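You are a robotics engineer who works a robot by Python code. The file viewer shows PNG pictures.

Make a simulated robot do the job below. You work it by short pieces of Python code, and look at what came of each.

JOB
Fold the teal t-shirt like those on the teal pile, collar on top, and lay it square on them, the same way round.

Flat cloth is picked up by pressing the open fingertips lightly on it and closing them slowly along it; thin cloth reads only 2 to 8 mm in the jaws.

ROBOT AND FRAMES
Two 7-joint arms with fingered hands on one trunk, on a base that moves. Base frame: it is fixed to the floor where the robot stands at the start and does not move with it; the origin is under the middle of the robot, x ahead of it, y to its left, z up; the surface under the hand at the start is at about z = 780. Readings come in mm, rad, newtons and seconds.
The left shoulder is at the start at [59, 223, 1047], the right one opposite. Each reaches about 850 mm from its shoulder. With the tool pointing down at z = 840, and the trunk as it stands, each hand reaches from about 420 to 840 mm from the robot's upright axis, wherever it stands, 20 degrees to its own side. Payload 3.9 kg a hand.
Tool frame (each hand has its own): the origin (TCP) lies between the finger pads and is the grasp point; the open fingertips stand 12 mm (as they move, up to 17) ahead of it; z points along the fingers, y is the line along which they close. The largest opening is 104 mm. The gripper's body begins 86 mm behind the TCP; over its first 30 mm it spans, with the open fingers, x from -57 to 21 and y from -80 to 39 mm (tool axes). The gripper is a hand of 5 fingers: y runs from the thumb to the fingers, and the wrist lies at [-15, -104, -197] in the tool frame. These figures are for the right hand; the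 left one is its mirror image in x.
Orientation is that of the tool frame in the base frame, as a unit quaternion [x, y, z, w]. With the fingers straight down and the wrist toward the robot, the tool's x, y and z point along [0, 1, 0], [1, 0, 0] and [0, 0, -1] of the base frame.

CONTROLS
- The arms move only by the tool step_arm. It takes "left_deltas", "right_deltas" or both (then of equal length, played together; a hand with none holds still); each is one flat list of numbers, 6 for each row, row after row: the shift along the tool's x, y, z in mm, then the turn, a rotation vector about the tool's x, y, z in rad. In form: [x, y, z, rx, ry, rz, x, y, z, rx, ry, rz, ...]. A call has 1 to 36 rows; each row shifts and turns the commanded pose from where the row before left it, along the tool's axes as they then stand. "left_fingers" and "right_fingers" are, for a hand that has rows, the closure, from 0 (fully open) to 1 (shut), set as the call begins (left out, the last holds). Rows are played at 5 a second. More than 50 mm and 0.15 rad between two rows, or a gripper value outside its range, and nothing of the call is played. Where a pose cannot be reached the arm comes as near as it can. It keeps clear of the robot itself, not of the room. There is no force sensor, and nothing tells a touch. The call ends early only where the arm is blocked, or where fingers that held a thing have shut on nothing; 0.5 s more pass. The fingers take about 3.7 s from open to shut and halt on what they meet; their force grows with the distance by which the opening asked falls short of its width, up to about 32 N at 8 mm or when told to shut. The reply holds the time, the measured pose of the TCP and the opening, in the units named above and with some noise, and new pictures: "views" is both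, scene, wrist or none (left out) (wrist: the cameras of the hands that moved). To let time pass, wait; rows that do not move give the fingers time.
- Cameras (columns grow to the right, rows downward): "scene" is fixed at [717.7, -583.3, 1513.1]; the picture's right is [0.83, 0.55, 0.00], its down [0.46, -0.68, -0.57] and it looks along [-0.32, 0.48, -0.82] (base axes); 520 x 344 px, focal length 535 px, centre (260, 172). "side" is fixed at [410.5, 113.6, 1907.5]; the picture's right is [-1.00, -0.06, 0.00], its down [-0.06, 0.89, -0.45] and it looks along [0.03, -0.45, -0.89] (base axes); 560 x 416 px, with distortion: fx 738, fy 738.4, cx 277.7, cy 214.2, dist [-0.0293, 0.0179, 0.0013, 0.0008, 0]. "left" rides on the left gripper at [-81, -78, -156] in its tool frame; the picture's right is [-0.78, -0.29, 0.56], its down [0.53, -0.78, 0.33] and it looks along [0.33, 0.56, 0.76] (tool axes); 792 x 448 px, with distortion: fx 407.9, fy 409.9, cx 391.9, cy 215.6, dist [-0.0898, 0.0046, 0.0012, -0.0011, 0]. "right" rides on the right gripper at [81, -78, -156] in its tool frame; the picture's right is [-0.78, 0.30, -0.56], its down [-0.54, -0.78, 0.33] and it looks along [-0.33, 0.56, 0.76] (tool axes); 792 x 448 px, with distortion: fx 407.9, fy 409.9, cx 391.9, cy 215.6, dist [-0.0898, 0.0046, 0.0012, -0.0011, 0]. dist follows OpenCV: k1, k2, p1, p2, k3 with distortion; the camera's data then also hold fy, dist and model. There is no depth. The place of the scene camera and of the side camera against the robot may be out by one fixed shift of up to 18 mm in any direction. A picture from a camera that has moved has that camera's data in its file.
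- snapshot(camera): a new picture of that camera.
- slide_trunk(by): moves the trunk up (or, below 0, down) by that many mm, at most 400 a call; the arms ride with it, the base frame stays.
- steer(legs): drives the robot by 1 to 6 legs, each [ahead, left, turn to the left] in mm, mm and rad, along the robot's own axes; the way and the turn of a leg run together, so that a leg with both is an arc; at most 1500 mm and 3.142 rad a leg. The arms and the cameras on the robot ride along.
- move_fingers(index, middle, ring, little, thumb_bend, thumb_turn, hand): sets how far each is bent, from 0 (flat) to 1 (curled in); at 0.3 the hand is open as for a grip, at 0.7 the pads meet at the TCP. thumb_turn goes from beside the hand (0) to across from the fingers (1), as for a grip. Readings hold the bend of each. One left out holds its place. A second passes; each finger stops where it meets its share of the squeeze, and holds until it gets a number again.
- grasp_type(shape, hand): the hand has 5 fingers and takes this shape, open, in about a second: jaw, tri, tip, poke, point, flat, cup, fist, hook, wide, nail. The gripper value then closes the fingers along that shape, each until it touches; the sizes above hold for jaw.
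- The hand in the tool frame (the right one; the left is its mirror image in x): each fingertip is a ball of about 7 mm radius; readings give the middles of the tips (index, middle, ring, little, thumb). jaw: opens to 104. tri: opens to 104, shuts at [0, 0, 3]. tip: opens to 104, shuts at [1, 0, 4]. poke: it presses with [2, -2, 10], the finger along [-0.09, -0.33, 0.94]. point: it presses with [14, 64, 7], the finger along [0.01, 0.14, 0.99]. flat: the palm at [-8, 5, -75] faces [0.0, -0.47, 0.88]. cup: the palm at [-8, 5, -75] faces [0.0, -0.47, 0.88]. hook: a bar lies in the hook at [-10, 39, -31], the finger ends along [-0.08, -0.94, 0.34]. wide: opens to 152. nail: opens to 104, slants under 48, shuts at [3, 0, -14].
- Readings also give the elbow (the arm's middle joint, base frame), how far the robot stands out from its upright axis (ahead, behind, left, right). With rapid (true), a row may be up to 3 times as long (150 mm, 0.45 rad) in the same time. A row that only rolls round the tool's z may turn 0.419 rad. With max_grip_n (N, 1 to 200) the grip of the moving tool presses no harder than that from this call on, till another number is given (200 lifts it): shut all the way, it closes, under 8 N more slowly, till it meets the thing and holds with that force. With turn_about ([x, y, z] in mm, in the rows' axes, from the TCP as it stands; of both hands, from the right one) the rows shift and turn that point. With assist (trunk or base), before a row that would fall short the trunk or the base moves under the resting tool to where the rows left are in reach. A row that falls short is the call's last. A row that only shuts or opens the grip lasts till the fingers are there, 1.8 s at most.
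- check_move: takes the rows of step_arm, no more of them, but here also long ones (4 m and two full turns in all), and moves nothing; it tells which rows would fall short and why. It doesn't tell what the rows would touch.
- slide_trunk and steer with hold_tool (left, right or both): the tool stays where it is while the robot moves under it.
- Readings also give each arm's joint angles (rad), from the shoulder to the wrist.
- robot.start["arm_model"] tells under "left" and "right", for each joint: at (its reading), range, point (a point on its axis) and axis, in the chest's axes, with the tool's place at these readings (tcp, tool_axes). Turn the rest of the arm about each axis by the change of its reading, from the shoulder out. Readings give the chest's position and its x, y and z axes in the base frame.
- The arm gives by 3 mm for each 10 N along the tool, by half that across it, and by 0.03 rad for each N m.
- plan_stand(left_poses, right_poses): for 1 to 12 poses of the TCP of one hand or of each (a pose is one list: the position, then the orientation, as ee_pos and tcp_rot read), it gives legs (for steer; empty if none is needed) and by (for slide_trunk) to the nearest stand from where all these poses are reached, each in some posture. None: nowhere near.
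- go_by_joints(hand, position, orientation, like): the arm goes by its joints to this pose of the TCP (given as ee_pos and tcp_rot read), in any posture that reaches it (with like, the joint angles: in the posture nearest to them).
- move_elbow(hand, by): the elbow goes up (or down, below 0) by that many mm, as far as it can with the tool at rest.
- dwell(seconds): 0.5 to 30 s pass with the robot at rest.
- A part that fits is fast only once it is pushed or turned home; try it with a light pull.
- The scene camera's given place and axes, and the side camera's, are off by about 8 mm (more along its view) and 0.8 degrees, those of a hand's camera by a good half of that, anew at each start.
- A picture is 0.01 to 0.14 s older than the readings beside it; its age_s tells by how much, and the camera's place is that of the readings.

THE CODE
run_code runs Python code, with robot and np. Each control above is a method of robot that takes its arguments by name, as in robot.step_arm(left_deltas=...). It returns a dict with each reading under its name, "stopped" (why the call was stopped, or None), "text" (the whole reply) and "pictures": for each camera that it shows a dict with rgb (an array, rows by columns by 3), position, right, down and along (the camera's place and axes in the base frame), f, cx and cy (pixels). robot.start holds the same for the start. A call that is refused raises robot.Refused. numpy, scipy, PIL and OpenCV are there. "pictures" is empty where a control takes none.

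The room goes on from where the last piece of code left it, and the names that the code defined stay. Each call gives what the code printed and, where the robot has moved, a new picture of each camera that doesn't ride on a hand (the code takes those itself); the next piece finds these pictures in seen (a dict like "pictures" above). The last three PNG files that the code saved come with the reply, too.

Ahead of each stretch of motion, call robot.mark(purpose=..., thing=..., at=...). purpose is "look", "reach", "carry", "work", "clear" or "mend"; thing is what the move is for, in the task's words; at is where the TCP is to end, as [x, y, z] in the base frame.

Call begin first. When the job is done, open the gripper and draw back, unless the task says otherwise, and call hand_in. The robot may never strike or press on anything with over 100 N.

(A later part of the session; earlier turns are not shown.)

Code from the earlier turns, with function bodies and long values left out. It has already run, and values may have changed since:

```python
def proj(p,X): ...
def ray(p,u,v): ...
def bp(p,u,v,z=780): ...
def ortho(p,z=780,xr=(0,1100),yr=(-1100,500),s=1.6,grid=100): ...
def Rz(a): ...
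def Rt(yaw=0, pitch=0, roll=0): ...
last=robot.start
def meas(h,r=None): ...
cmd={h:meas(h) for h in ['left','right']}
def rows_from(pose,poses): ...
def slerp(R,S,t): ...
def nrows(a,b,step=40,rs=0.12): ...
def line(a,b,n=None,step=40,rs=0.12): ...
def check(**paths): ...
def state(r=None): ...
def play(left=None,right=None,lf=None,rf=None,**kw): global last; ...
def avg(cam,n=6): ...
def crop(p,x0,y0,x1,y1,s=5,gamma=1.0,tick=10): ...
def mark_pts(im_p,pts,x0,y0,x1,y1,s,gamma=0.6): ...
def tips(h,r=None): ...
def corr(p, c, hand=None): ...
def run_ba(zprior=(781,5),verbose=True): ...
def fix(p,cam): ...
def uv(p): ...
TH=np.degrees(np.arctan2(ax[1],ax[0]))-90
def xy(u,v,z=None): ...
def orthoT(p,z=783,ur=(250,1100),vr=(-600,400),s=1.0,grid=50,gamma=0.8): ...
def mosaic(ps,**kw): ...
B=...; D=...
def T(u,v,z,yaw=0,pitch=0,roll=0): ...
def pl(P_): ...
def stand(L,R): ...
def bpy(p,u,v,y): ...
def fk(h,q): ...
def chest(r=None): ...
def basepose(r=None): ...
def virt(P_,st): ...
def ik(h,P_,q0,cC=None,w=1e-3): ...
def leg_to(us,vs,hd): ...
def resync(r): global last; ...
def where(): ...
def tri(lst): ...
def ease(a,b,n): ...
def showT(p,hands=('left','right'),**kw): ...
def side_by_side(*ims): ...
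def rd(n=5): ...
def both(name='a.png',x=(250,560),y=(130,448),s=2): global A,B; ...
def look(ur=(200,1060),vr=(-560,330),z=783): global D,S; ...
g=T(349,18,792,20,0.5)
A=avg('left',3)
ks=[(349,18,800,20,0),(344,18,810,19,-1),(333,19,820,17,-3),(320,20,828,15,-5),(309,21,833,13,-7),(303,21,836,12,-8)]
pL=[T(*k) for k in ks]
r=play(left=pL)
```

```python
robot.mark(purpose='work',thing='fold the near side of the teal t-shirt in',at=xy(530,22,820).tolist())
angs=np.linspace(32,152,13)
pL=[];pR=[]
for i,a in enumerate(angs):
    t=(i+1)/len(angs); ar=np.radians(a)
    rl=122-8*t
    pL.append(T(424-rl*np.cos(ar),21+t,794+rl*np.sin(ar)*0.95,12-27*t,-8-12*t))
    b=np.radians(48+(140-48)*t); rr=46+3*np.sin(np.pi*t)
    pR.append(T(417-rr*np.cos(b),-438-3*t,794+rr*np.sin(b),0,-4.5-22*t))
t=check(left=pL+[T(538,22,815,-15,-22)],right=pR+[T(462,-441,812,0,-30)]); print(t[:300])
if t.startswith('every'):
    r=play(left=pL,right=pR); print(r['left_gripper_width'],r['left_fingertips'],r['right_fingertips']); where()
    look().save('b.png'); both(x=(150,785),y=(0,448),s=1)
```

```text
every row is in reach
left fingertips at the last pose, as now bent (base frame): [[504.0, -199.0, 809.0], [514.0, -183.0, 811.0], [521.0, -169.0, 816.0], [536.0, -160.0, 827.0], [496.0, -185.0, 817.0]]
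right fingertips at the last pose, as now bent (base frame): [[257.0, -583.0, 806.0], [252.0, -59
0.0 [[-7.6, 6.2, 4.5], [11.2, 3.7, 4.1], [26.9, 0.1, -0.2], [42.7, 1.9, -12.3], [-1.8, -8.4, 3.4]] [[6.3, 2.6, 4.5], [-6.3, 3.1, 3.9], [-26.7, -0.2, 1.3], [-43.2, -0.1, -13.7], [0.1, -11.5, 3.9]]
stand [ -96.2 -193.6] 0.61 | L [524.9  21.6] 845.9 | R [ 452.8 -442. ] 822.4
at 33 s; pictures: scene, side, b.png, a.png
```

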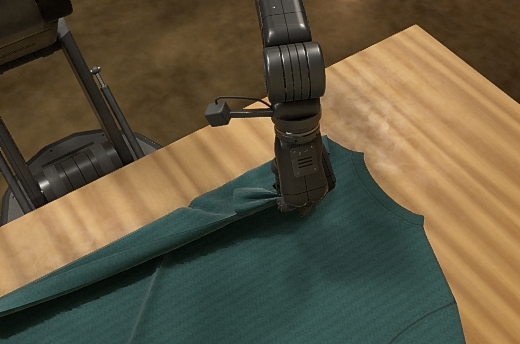

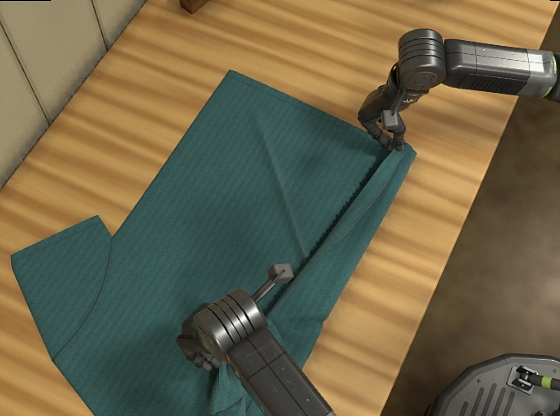

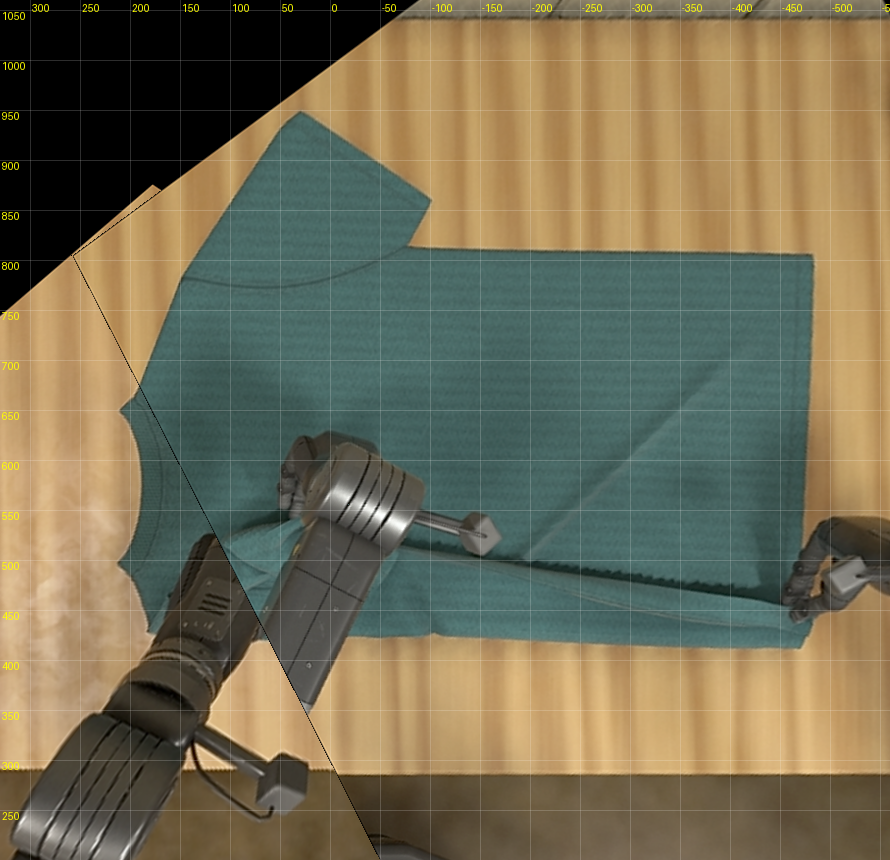

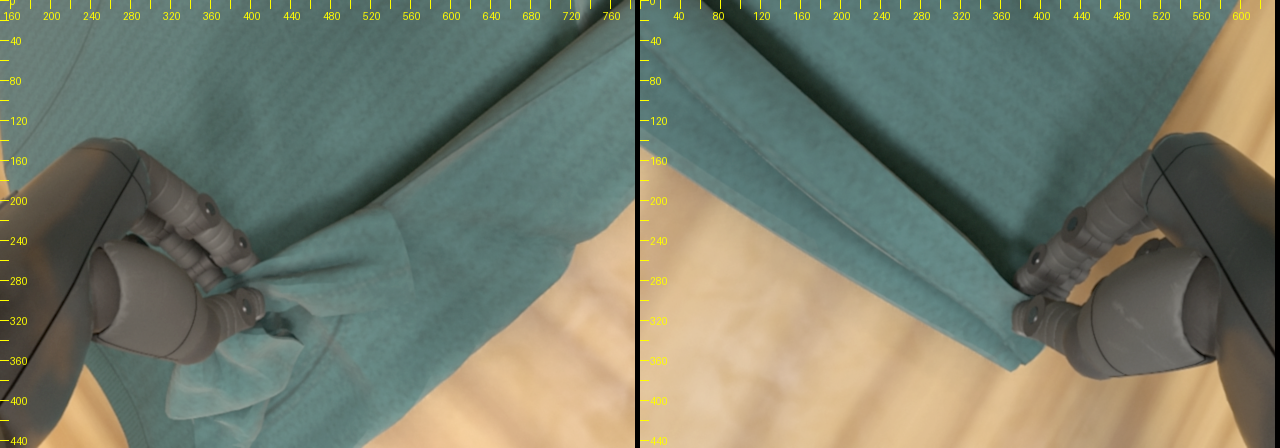

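```python
pL=[T(531,22,834,-15,-21),T(536,22,823,-15,-22),T(539,22,816,-15,-22)]
pR=[T(456,-441,819,0,-28),T(459,-441,815,0,-29),T(461,-441,812,0,-30)]
r=play(left=pL,right=pR)
pL=[T(539+2*k,22,816+0.5*k,-15,-22+2*k) for k in range(1,6)]
pR=[T(461+2*k,-441,812+0.5*k,0,-30+3*k) for k in range(1,6)]
r=play(left=pL,right=pR,lf=0.78,rf=0.78); print(r['left_gripper_width'],r['right_gripper_width'],r['left_fingertips'],r['right_fingertips']); where()
look().save('b.png'); both(x=(200,700),y=(60,448),s=2)
```

```text
23.2 24.4 [[-5.6, 18.8, 3.9], [10.6, 17.7, 3.2], [28.3, 18.7, 0.1], [43.0, 20.6, -12.1], [0.3, -19.1, 3.1]] [[5.9, 19.1, 4.2], [-10.7, 17.7, 3.0], [-26.8, 18.6, -0.6], [-42.8, 21.3, -11.7], [0.2, -20.1, 3.2]]
stand [ -96.2 -193.6] 0.61 | L [549.3  22. ] 819.7 | R [ 471.9 -443.2] 813.9
at 36 s; pictures: scene, side, b.png
```

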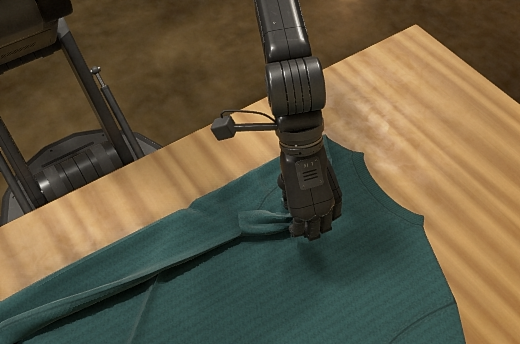

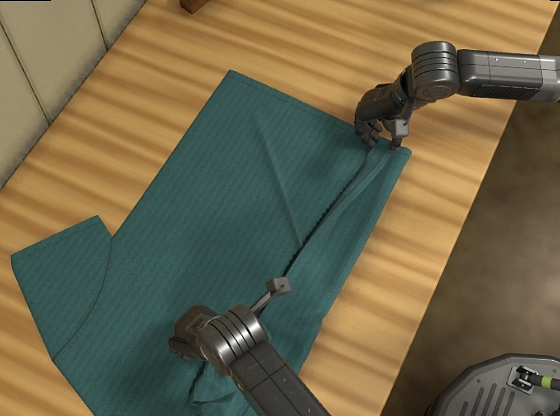

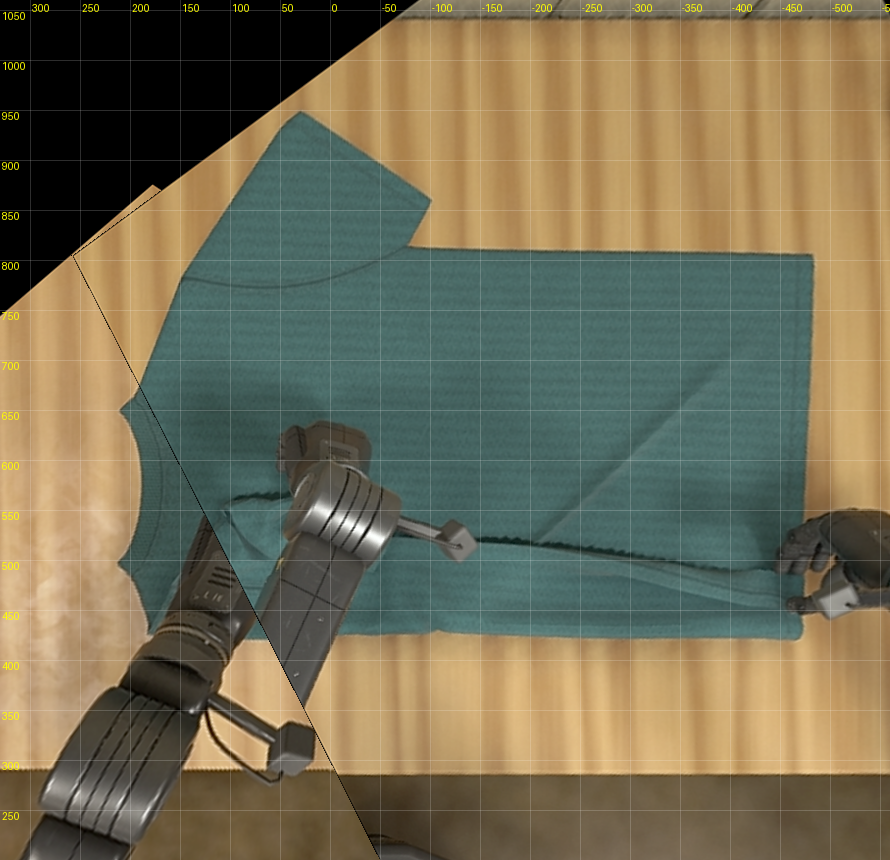

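```python
crop(A,200,60,700,448,3,0.6,20).save('c.png'); crop(B,60,60,560,448,3,0.6,20).save('d.png')
side_by_side(crop(S,0,130,370,344,3,0.6,20),crop(D,150,280,330,416,4,0.6,20)).save('e.png')
print(np.round([np.r_[uv(t),t[2]] for t in tips('left')]),np.round([np.r_[uv(t),t[2]] for t in tips('right')]))
```

```text
[[565.  12. 812.]
 [568.  28. 813.]
 [574.  45. 816.]
 [582.  58. 827.]
 [531.  27. 821.]] [[ 489. -437.  805.]
 [ 488. -454.  806.]
 [ 490. -470.  810.]
 [ 495. -486.  820.]
 [ 452. -443.  816.]]
at 36 s; pictures: c.png, d.png, e.png
```

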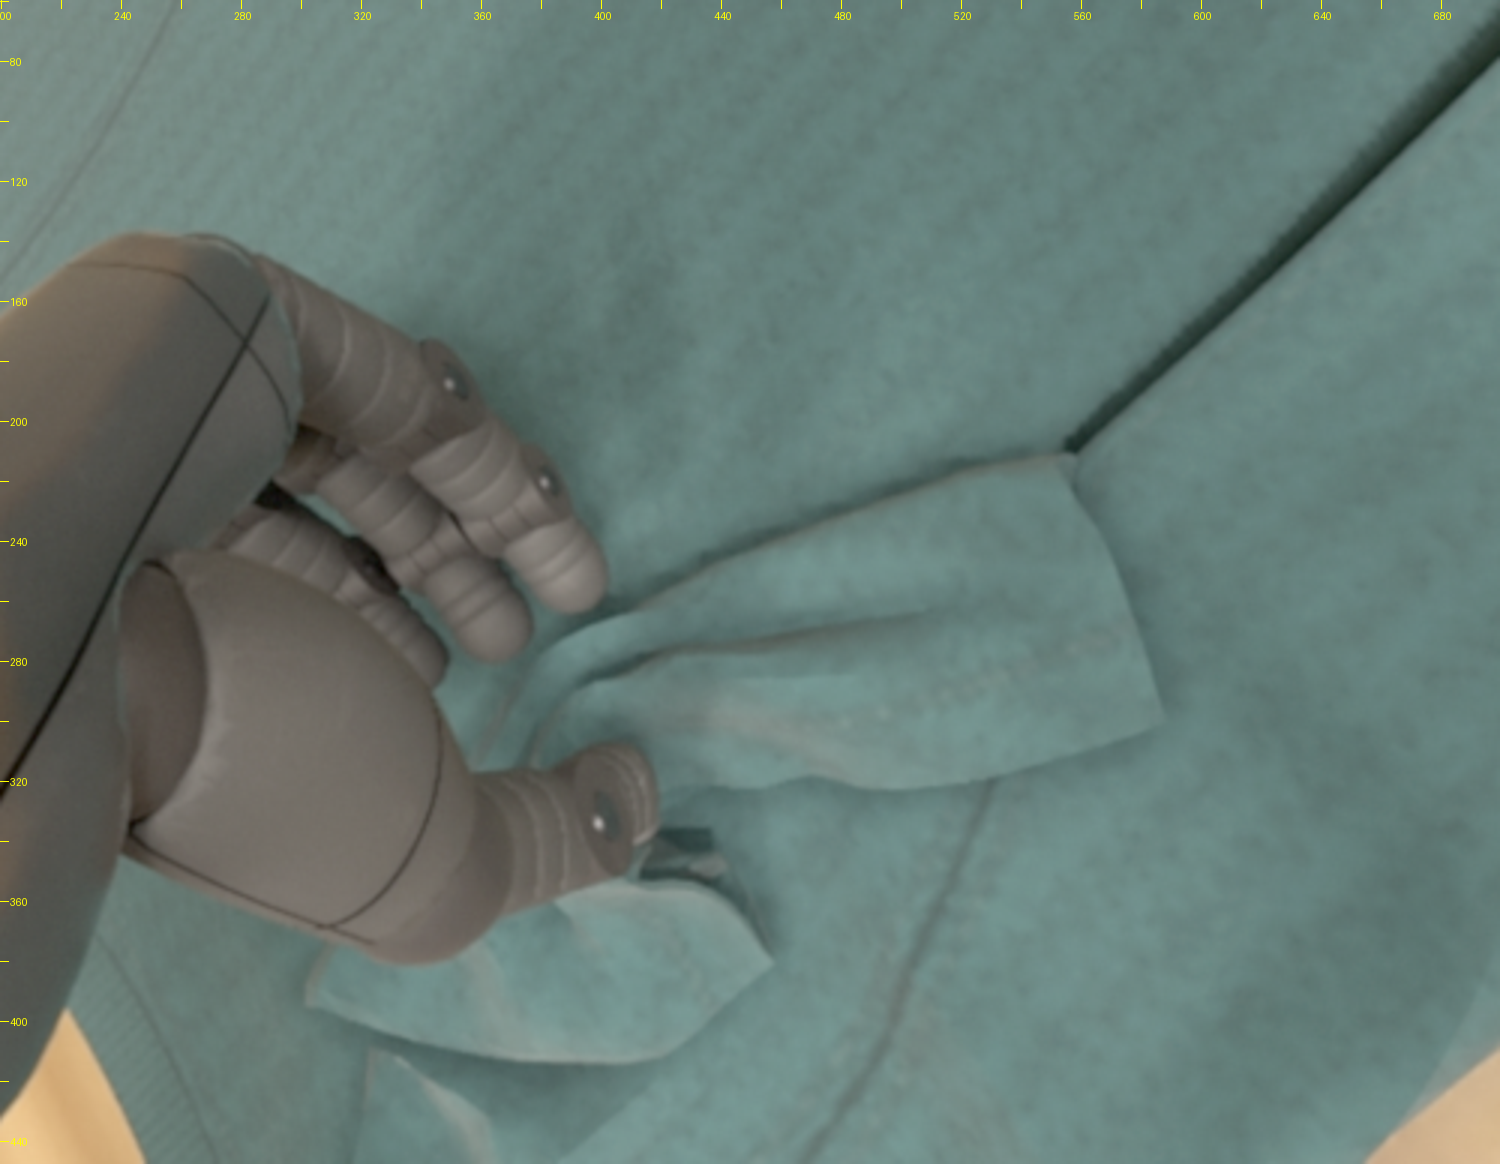

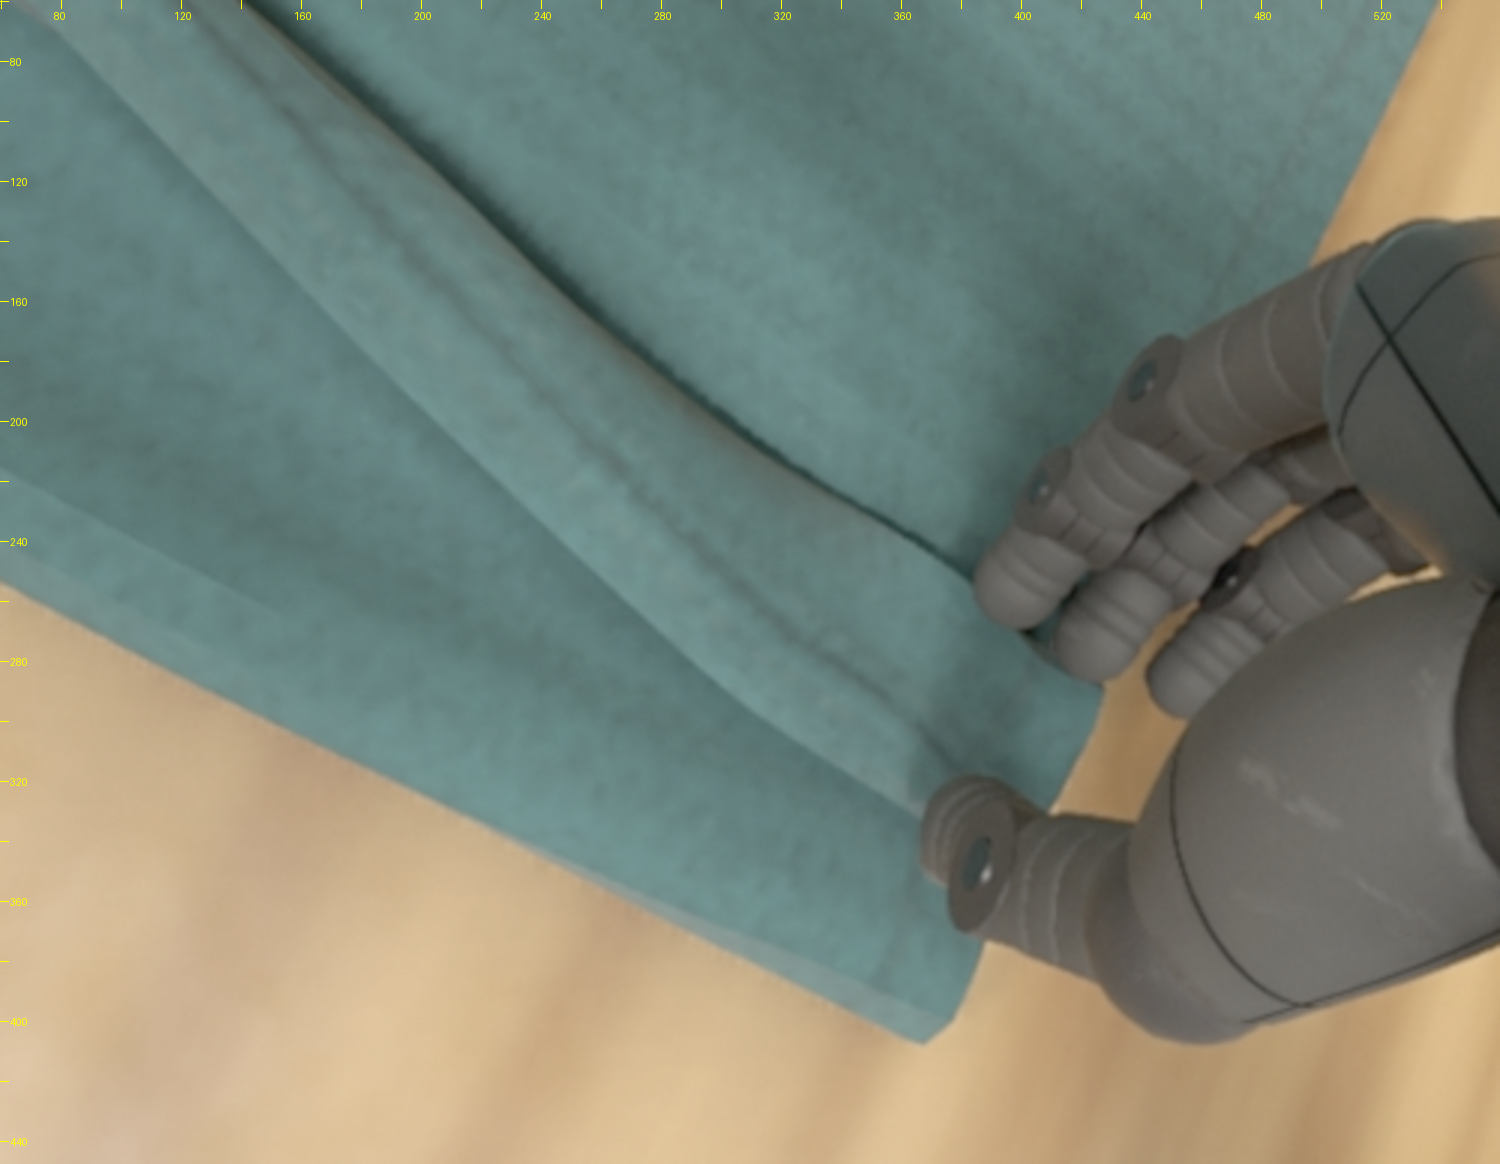

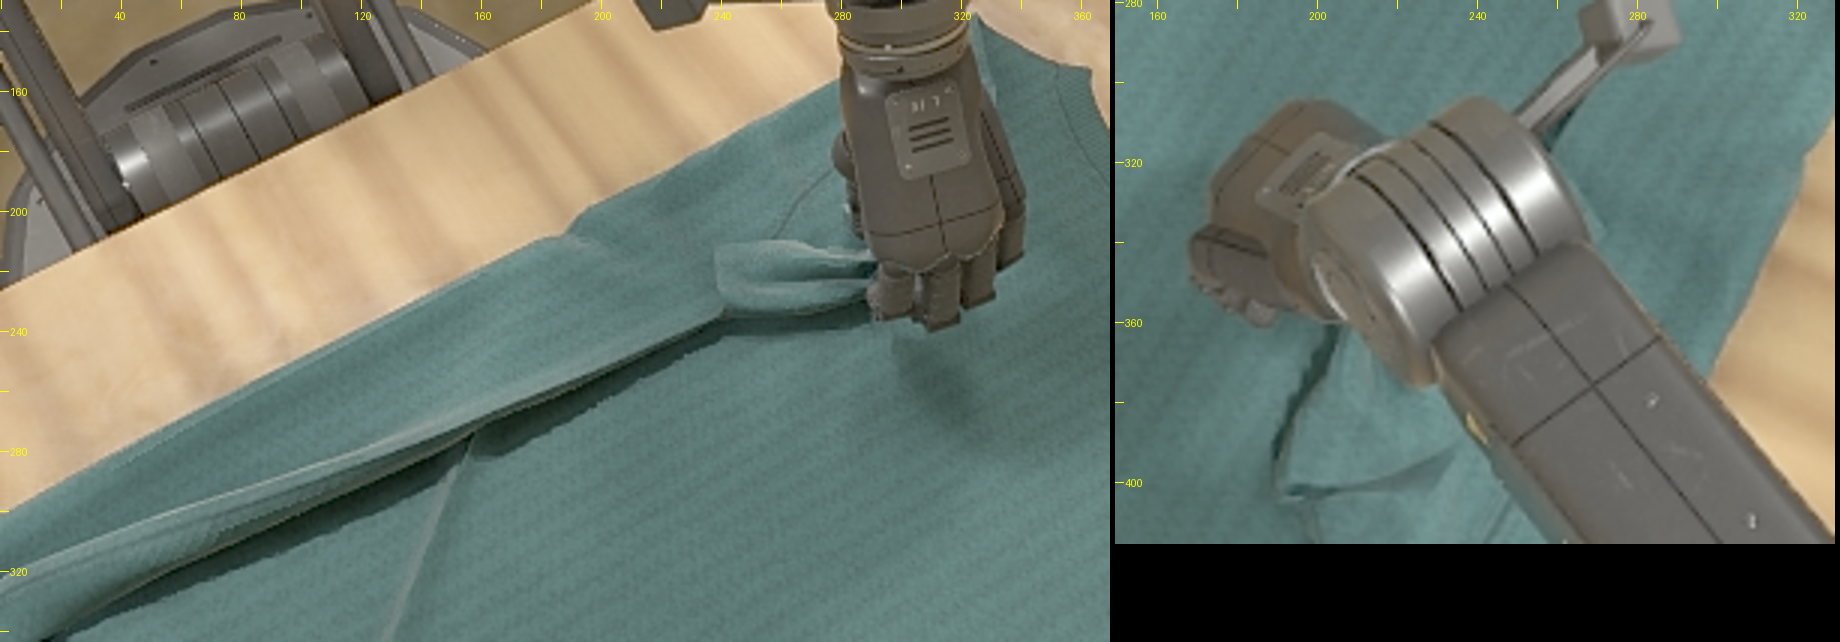

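```python
a,b,s_,d_=fix(A,'left'),fix(B,'right'),fix(S,'scene'),fix(D,'side')
print('lower corner',tri([(a,587,300),(s_,239,213)]))
print('armpit',tri([(a,557,211),(s_,241,234)]))
print('top fold',tri([(a,301,394),(d_,191,403)]))
for z in (790,800,810):
    print(z,[uv(bp(a,*p,z)).round().tolist() for p in [(457,381),(420,414),(301,394),(490,323),(420,322),(400,265)]],[uv(bp(b,*p,z)).round().tolist() for p in [(365,330),(305,292),(200,200),(427,289),(367,407)]])
side_by_side(showT(a,z=800,ur=(400,680),vr=(-120,220),s=0.5,gamma=0.6),showT(b,z=797,ur=(380,660),vr=(-520,-200),s=0.5,gamma=0.6)).save('a.png')
```

```text
lower corner (array([485.2, -37.6, 791.1]), [np.float64(0.7), np.float64(0.7)])
armpit (array([522. , -57.4, 797.1]), [np.float64(1.3), np.float64(1.3)])
top fold (array([548.3, 110.1, 804.5]), [np.float64(0.4), np.float64(0.4)])
790 [[498.0, 36.0], [499.0, 63.0], [554.0, 122.0], [508.0, 3.0], [533.0, 31.0], [564.0, 19.0]] [[452.0, -445.0], [454.0, -409.0], [466.0, -348.0], [487.0, -468.0], [420.0, -465.0]]
800 [[498.0, 31.0], [498.0, 58.0], [550.0, 114.0], [506.0, 0.0], [531.0, 27.0], [560.0, 16.0]] [[452.0, -441.0], [453.0, -406.0], [464.0, -349.0], [484.0, -462.0], [421.0, -459.0]]
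810 [[497.0, 27.0], [497.0, 52.0], [547.0, 105.0], [505.0, -2.0], [528.0, 23.0], [556.0, 13.0]] [[451.0, -436.0], [453.0, -404.0], [463.0, -349.0], [482.0, -456.0], [422.0, -453.0]]
at 36 s; pictures: a.png
```

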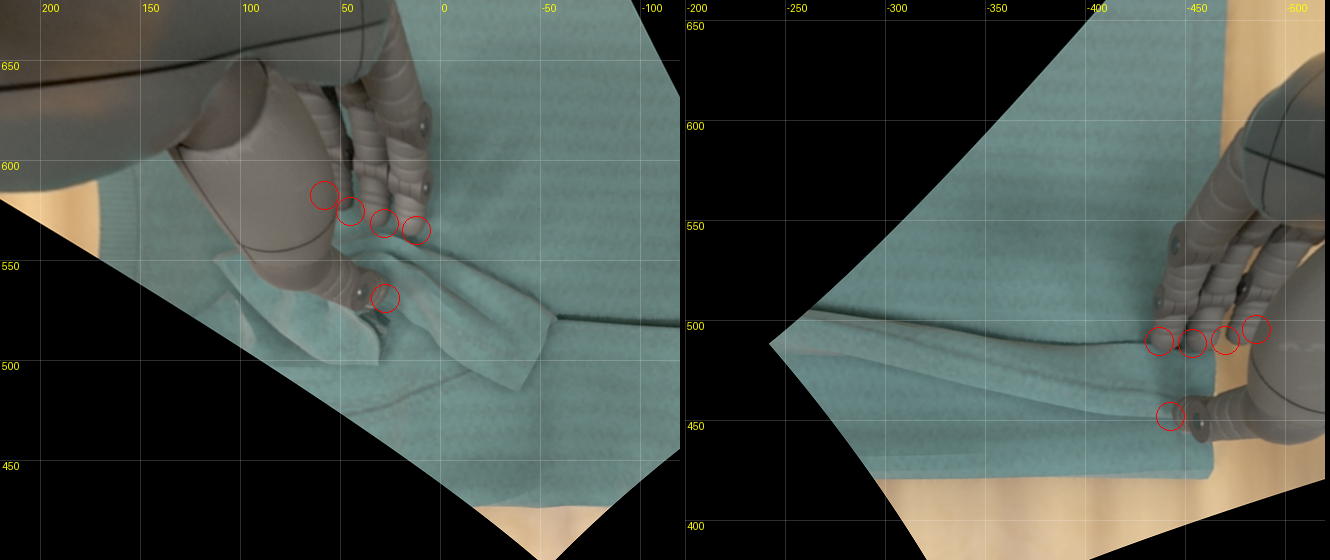

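```python
def by_tip(h,f,u,v,z,yaw=0,pitch=0,roll=0,tip=None):
    R=Rt(TH+yaw,pitch,roll); t=np.array(last[h+'_fingertips'][f] if tip is None else tip)
    return (xy(u,v,z)-R@t,R)
robot.mark(purpose='work',thing='stroke the near flap of the teal t-shirt flat',at=xy(640,25,803).tolist())
L=lambda u,v,z,p: by_tip('left',4,u,v,z,-15,p); Rr=lambda u,v,z,p: by_tip('right',4,u,v,z,0,p)
pL=[L(520,30,824,-6),L(503,34,822,0),L(488,37,815,6),L(483,38,805,12),L(486,38,798,15)]+[L(u,38-(u-486)*0.05,797,15) for u in (497,510,523,536,549,562)]
pR=[Rr(449,-441,818,-9),Rr(445,-439,816,-3),Rr(442,-437,811,3),Rr(441,-436,805,9),Rr(443,-436,799,14)]+[Rr(u,-436,z,15) for u,z in ((451,798),(461,797),(472,796.5),(483,796.5),(494,796.5),(505,796.5))]
t=check(left=pL+[L(630,30,797,15)],right=pR); print(t[:200])
r=play(left=pL,right=pR); where()
look().save('b.png'); both(x=(200,700),y=(60,448),s=2,name='c.png')
```

```text
Traceback (most recent call last):
  File "code32", line 9, in <module>
    t=check(left=pL+[L(630,30,797,15)],right=pR); print(t[:200])
  File "code4", line 25, in check
    r=robot.check_move(**kw); return r['text']
Refused: give rows for one hand, or as many for the one as for the other
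at 36 s; pictures: none, as the robot has not moved
```

```python
t=check(left=pL+[L(630,30,797,15)],right=pR+[pR[-1]]); print(t[:200])
r=play(left=pL,right=pR); where()
look().save('b.png'); both(x=(200,700),y=(60,448),s=2,name='c.png')
```

```text
every row is in reach
left fingertips at the last pose, as now bent (base frame): [[617.0, -247.0, 808.0], [627.0, -233.0, 808.0], [638.0, -220.0, 812.0], [646.0, -207.0, 824.0], [592.0, -220.0, 799.0
stand [ -96.3 -193.7] 0.61 | L [580.3  28.5] 806.0 | R [ 524.3 -437.6] 804.0
at 39 s; pictures: scene, side, b.png
```

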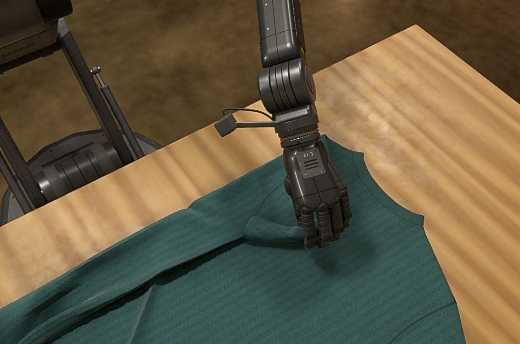

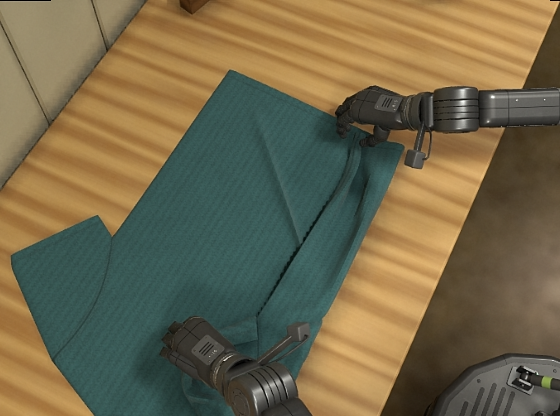

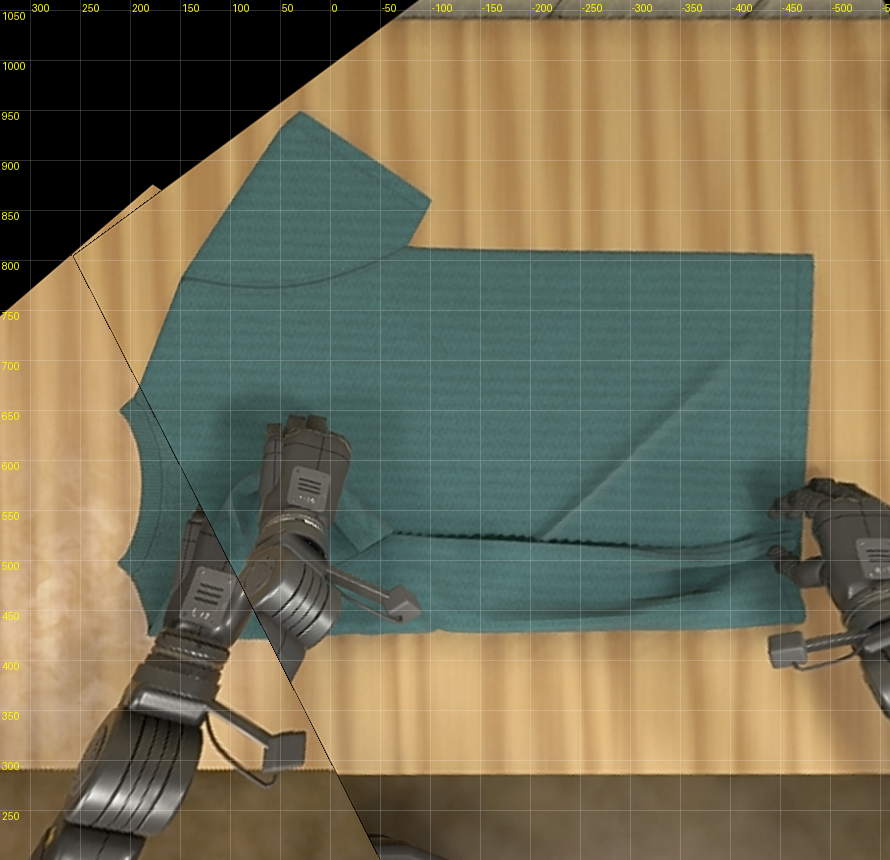

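```python
crop(A,200,60,700,448,3,0.6,20).save('c.png'); crop(B,60,60,560,448,3,0.6,20).save('d.png')
a,b=fix(A,'left'),fix(B,'right')
side_by_side(showT(a,z=797,ur=(400,680),vr=(-120,220),s=0.5,gamma=0.6),showT(b,z=792,ur=(380,660),vr=(-520,-200),s=0.5,gamma=0.6)).save('a.png')
print(np.round([np.r_[uv(t),t[2]] for t in tips('left')],1),np.round([np.r_[uv(t),t[2]] for t in tips('right')],1)); state()
```

```text
[[596.3  17.5 807. ]
 [600.4  34.  807.5]
 [605.2  51.1 810.7]
 [607.8  65.6 822.9]
 [563.4  33.3 798.1]] [[ 543.9 -431.7  804.8]
 [ 542.2 -448.3  805.7]
 [ 542.1 -464.4  809.5]
 [ 541.9 -480.3  821.1]
 [ 505.7 -437.4  795.7]]
left [ 545.5 -200.1  806. ] err [ 0.9 -1.4  1.1] rot err 0.003 w 23.2 elbow [238.0, 128.0, 1039.0] q [1.114, 0.649, -1.318, 1.185, 0.817, -0.508, 0.517]
right [ 312.2 -607.4  804. ] err [ 0.2 -1.6 -0.8] rot err 0.007 w 24.4 elbow [-135.0, -596.0, 957.0] q [0.684, 0.637, -0.756, 1.539, 0.291, -0.922, 0.744]
t 38.8 base [-164.2, -140.8, -0.39] chest [-174.6, -139.8, 1167.0] [-282.0, 110.0] stopped None
at 39 s; pictures: c.png, d.png, a.png
```

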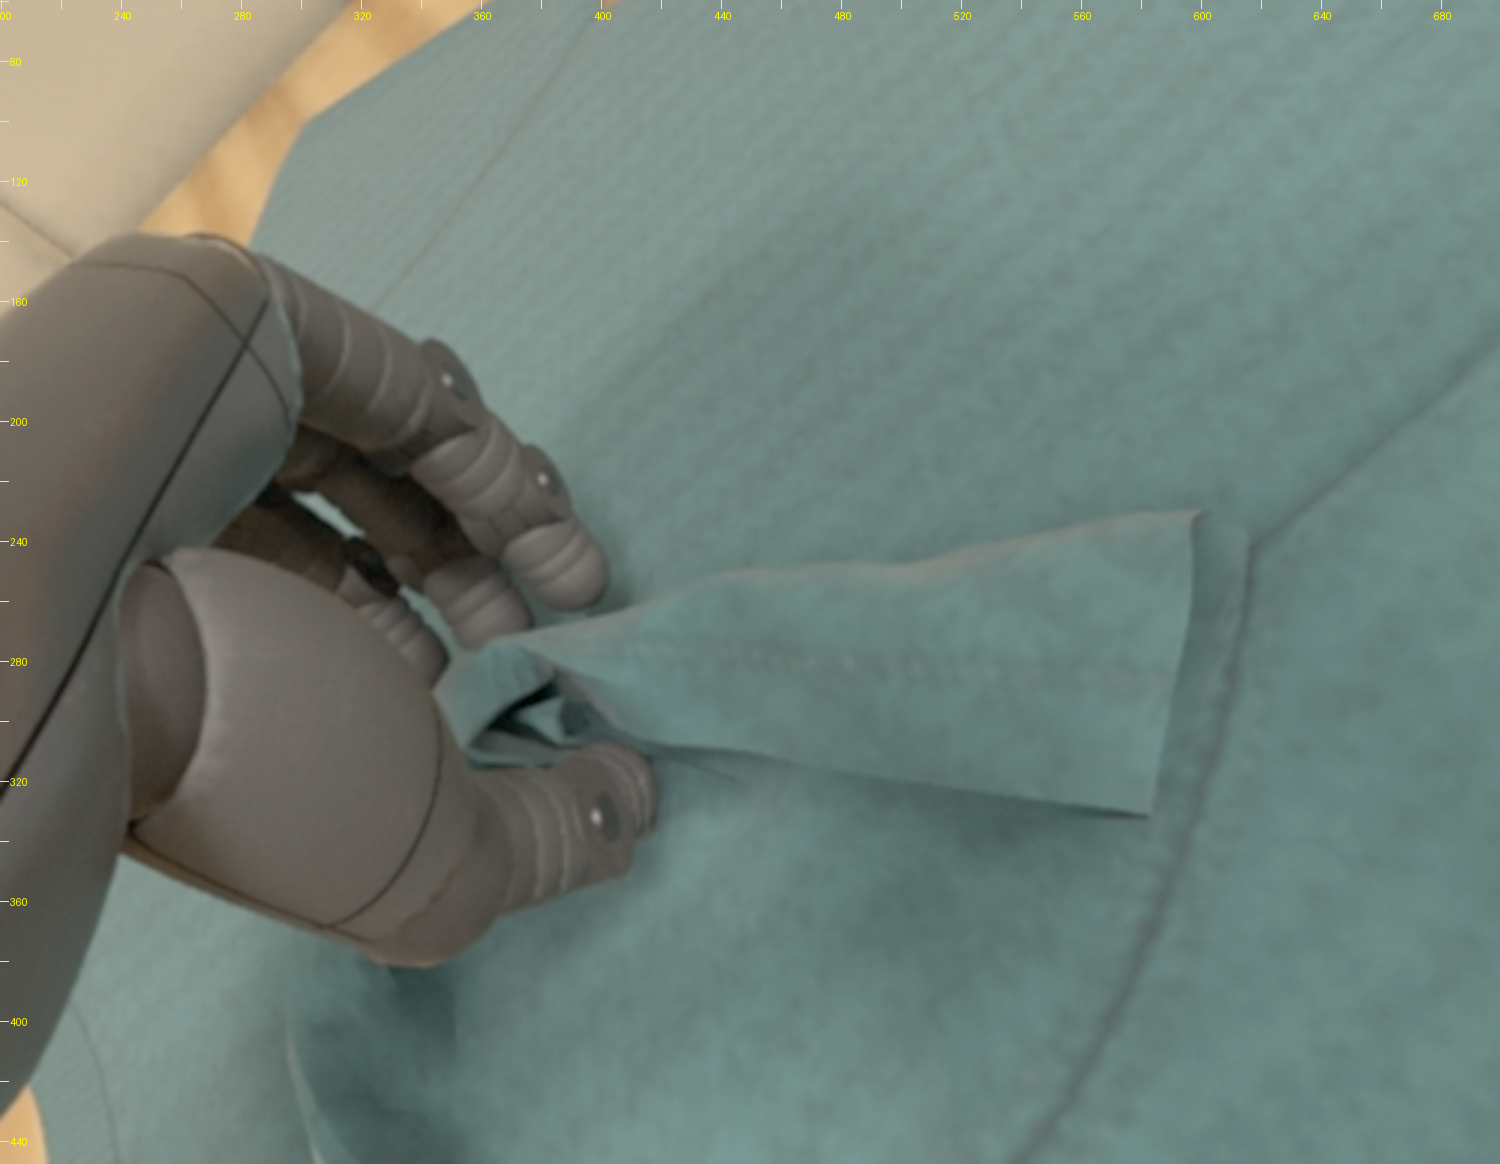

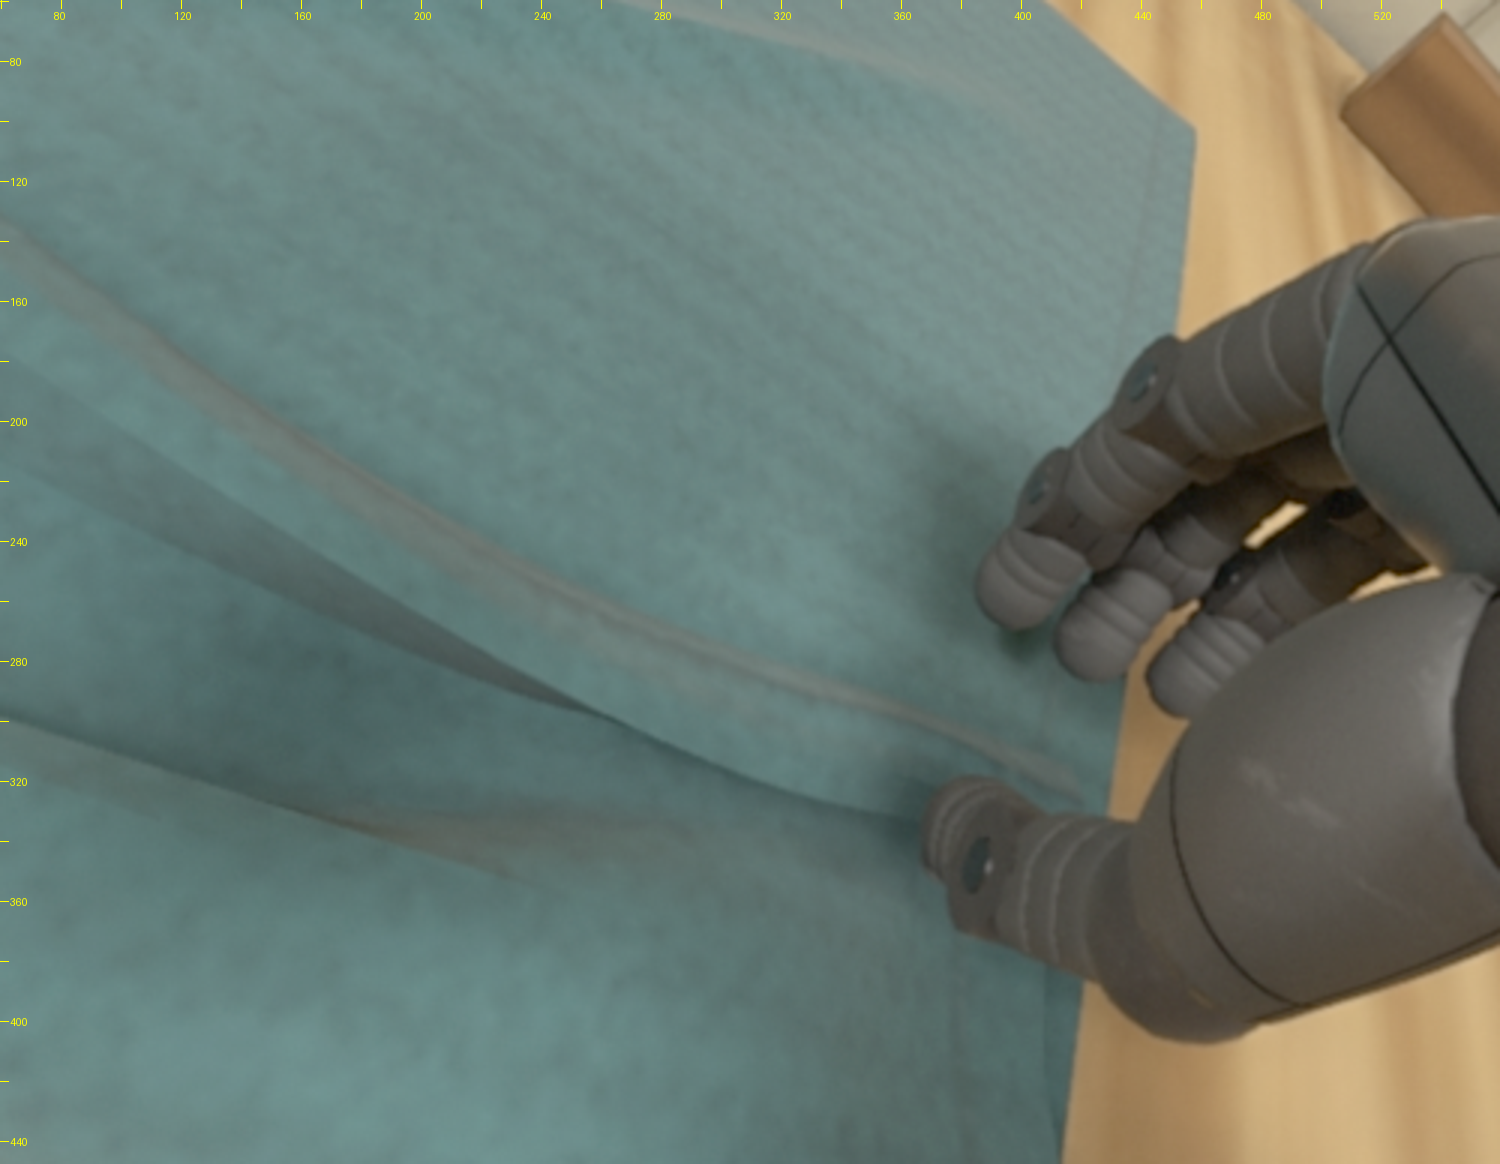

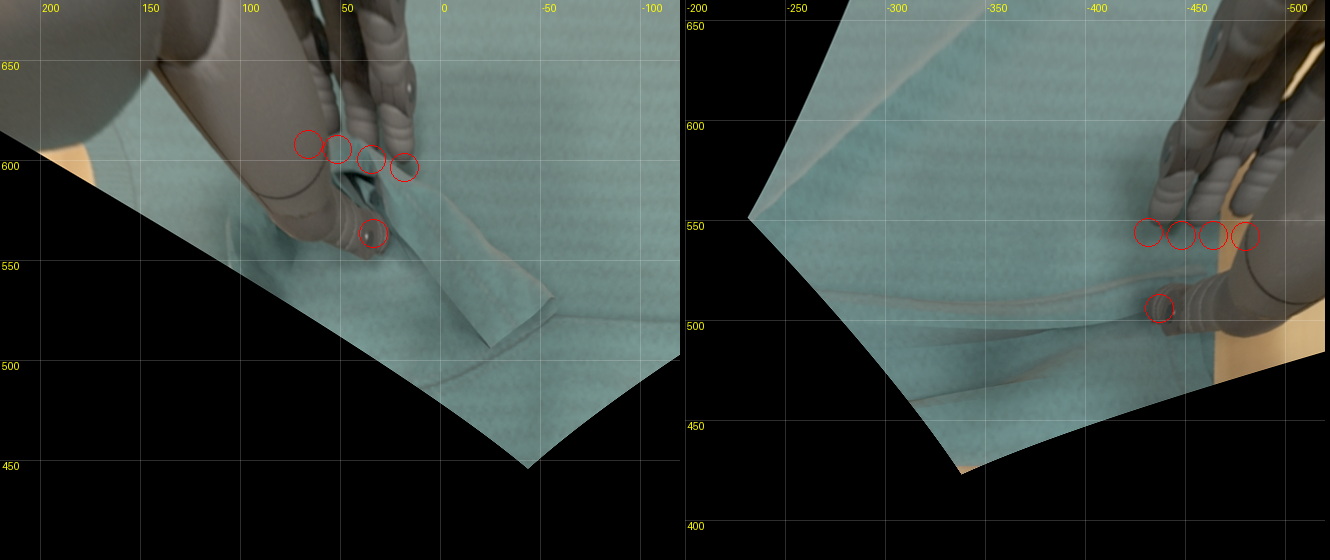

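```python
r=robot.move_fingers(hand='left',index=0.3,middle=0.3,ring=0.3,little=0.3); last=r
print(r['left_fingertips'],r['left_ee_pos'])
pL=[L(u,v,z,p) for u,v,z,p in [(574,34,797,16),(587,34,797,17),(600,33,797,18),(613,33,797.5,19),(626,33,798,20),(639,33,799,21),(650,33,801,22)]]
pR=[Rr(u,-436,z,15) for u,z in ((504,795),(499,795),(493,795),(487,795),(481,795),(475,795),(471,795))]
t=check(left=pL,right=pR); print(t[:300])
if t.startswith('every'):
    r=play(left=pL,right=pR); where()
    look().save('b.png'); A=avg('left',3); B=avg('right',3)
    side_by_side(crop(A,200,60,700,448,2,0.6,20),crop(B,60,60,560,448,2,0.6,20)).save('c.png')
```

```text
[[-4.7, 42.7, 4.9], [11.1, 47.1, 7.1], [26.8, 46.7, 1.9], [40.8, 44.7, -15.3], [0.3, -19.1, 3.1]] [545.1, -199.6, 806.2]
every row is in reach
left fingertips at the last pose, as now bent (base frame): [[654.0, -264.0, 825.0], [668.0, -254.0, 824.0], [676.0, -241.0, 829.0], [678.0, -225.0, 844.0], [612.0, -225.0, 803.0]]
right fingertips at the last pose, as now bent (base frame): [[301.0, -597.0, 804.0], [293.0, -61
stand [ -96.2 -193.6] 0.61 | L [667.4  27.2] 812.6 | R [ 490.5 -438.4] 802.9
at 42 s; pictures: scene, side, b.png
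```

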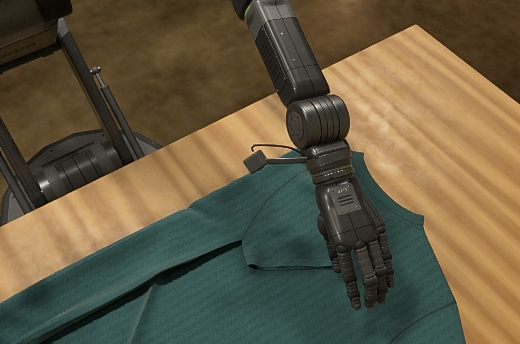

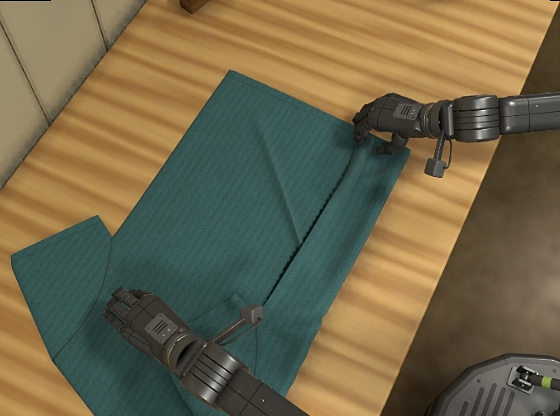

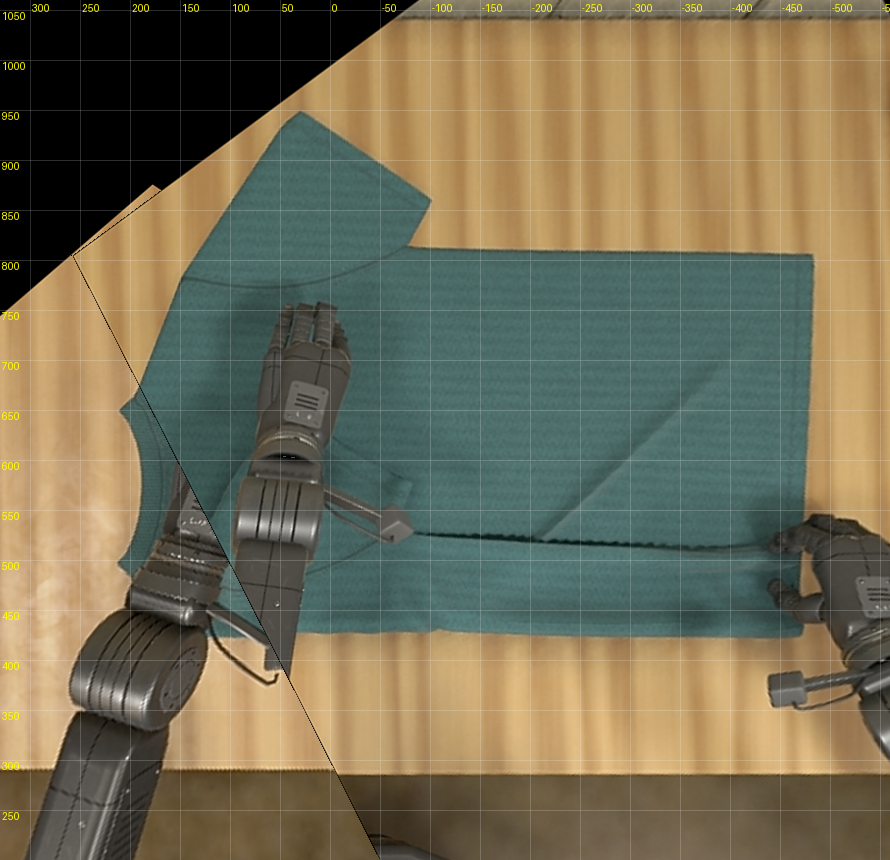

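```python
robot.mark(purpose='reach',thing='the far sleeve and hem corner of the teal t-shirt',at=xy(883,15,793).tolist())
du=190+96
aL=(cmd['left'][0]+[0,0,22],cmd['left'][1]); aR=(cmd['right'][0]+[0,0,22],cmd['right'][1])
pL=[aL]+ease(aL,T(878-du,15,865,-34,0),7); pR=[aR]+ease(aR,T(765-du,-456,865,0,0),7)
t=check(left=pL+[T(883-du,15,790,-34,0),T(709-du,32,945,0,15),T(564-du,32,820,25,30)],right=pR+[T(768-du,-456,790),T(703-du,-456,835,0,15),T(670-du,-456,815,0,35)]); print(t[:400])
```

```text
every row is in reach
left fingertips at the last pose, as now bent (base frame): [[318.0, -82.0, 844.0], [322.0, -66.0, 846.0], [320.0, -50.0, 850.0], [307.0, -35.0, 865.0], [254.0, -80.0, 808.0]]
right fingertips at the last pose, as now bent (base frame): [[194.0, -573.0, 822.0], [187.0, -588.0, 822.0], [179.0, -602.0, 826.0], [168.0, -615.0, 837.0], [162.0, -566.0, 801.0]]
at 42 s; pictures: scene, side
```

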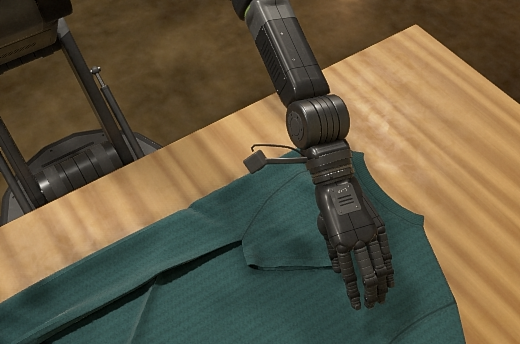

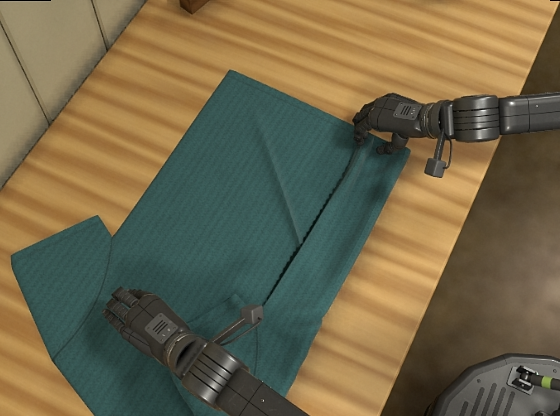

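```python
r=play(left=pL,right=pR,lf=0.40,rf=0.53); where()
look().save('a.png')
lg=leg_to(190,-195,0.61); lg[2]=0.0; print(lg)
r=robot.steer(legs=[lg]); resync(r); print(r['stopped']); where(); print(r['stands out'])
A=avg('left',3); B=avg('right',3)
a,b=fix(A,'left'),fix(B,'right')
side_by_side(showT(a,z=783,ur=(700,1060),vr=(-150,200),s=0.5,gamma=0.7),showT(b,z=783,ur=(600,960),vr=(-560,-260),s=0.5,gamma=0.7)).save('c.png')
```

```text
stand [ -96.2 -193.6] 0.61 | L [592.3  14.3] 867.0 | R [ 479.6 -457.5] 864.9
[286.1764743866778, -4.38015610120137, 0.0]
None
stand [ 191.9 -199.7] 1.01 | L [875.7  19.5] 867.2 | R [ 766.9 -453.4] 865.3
[760.0, 380.0, 420.0, 520.0]
at 47 s; pictures: scene, side, a.png, c.png
```

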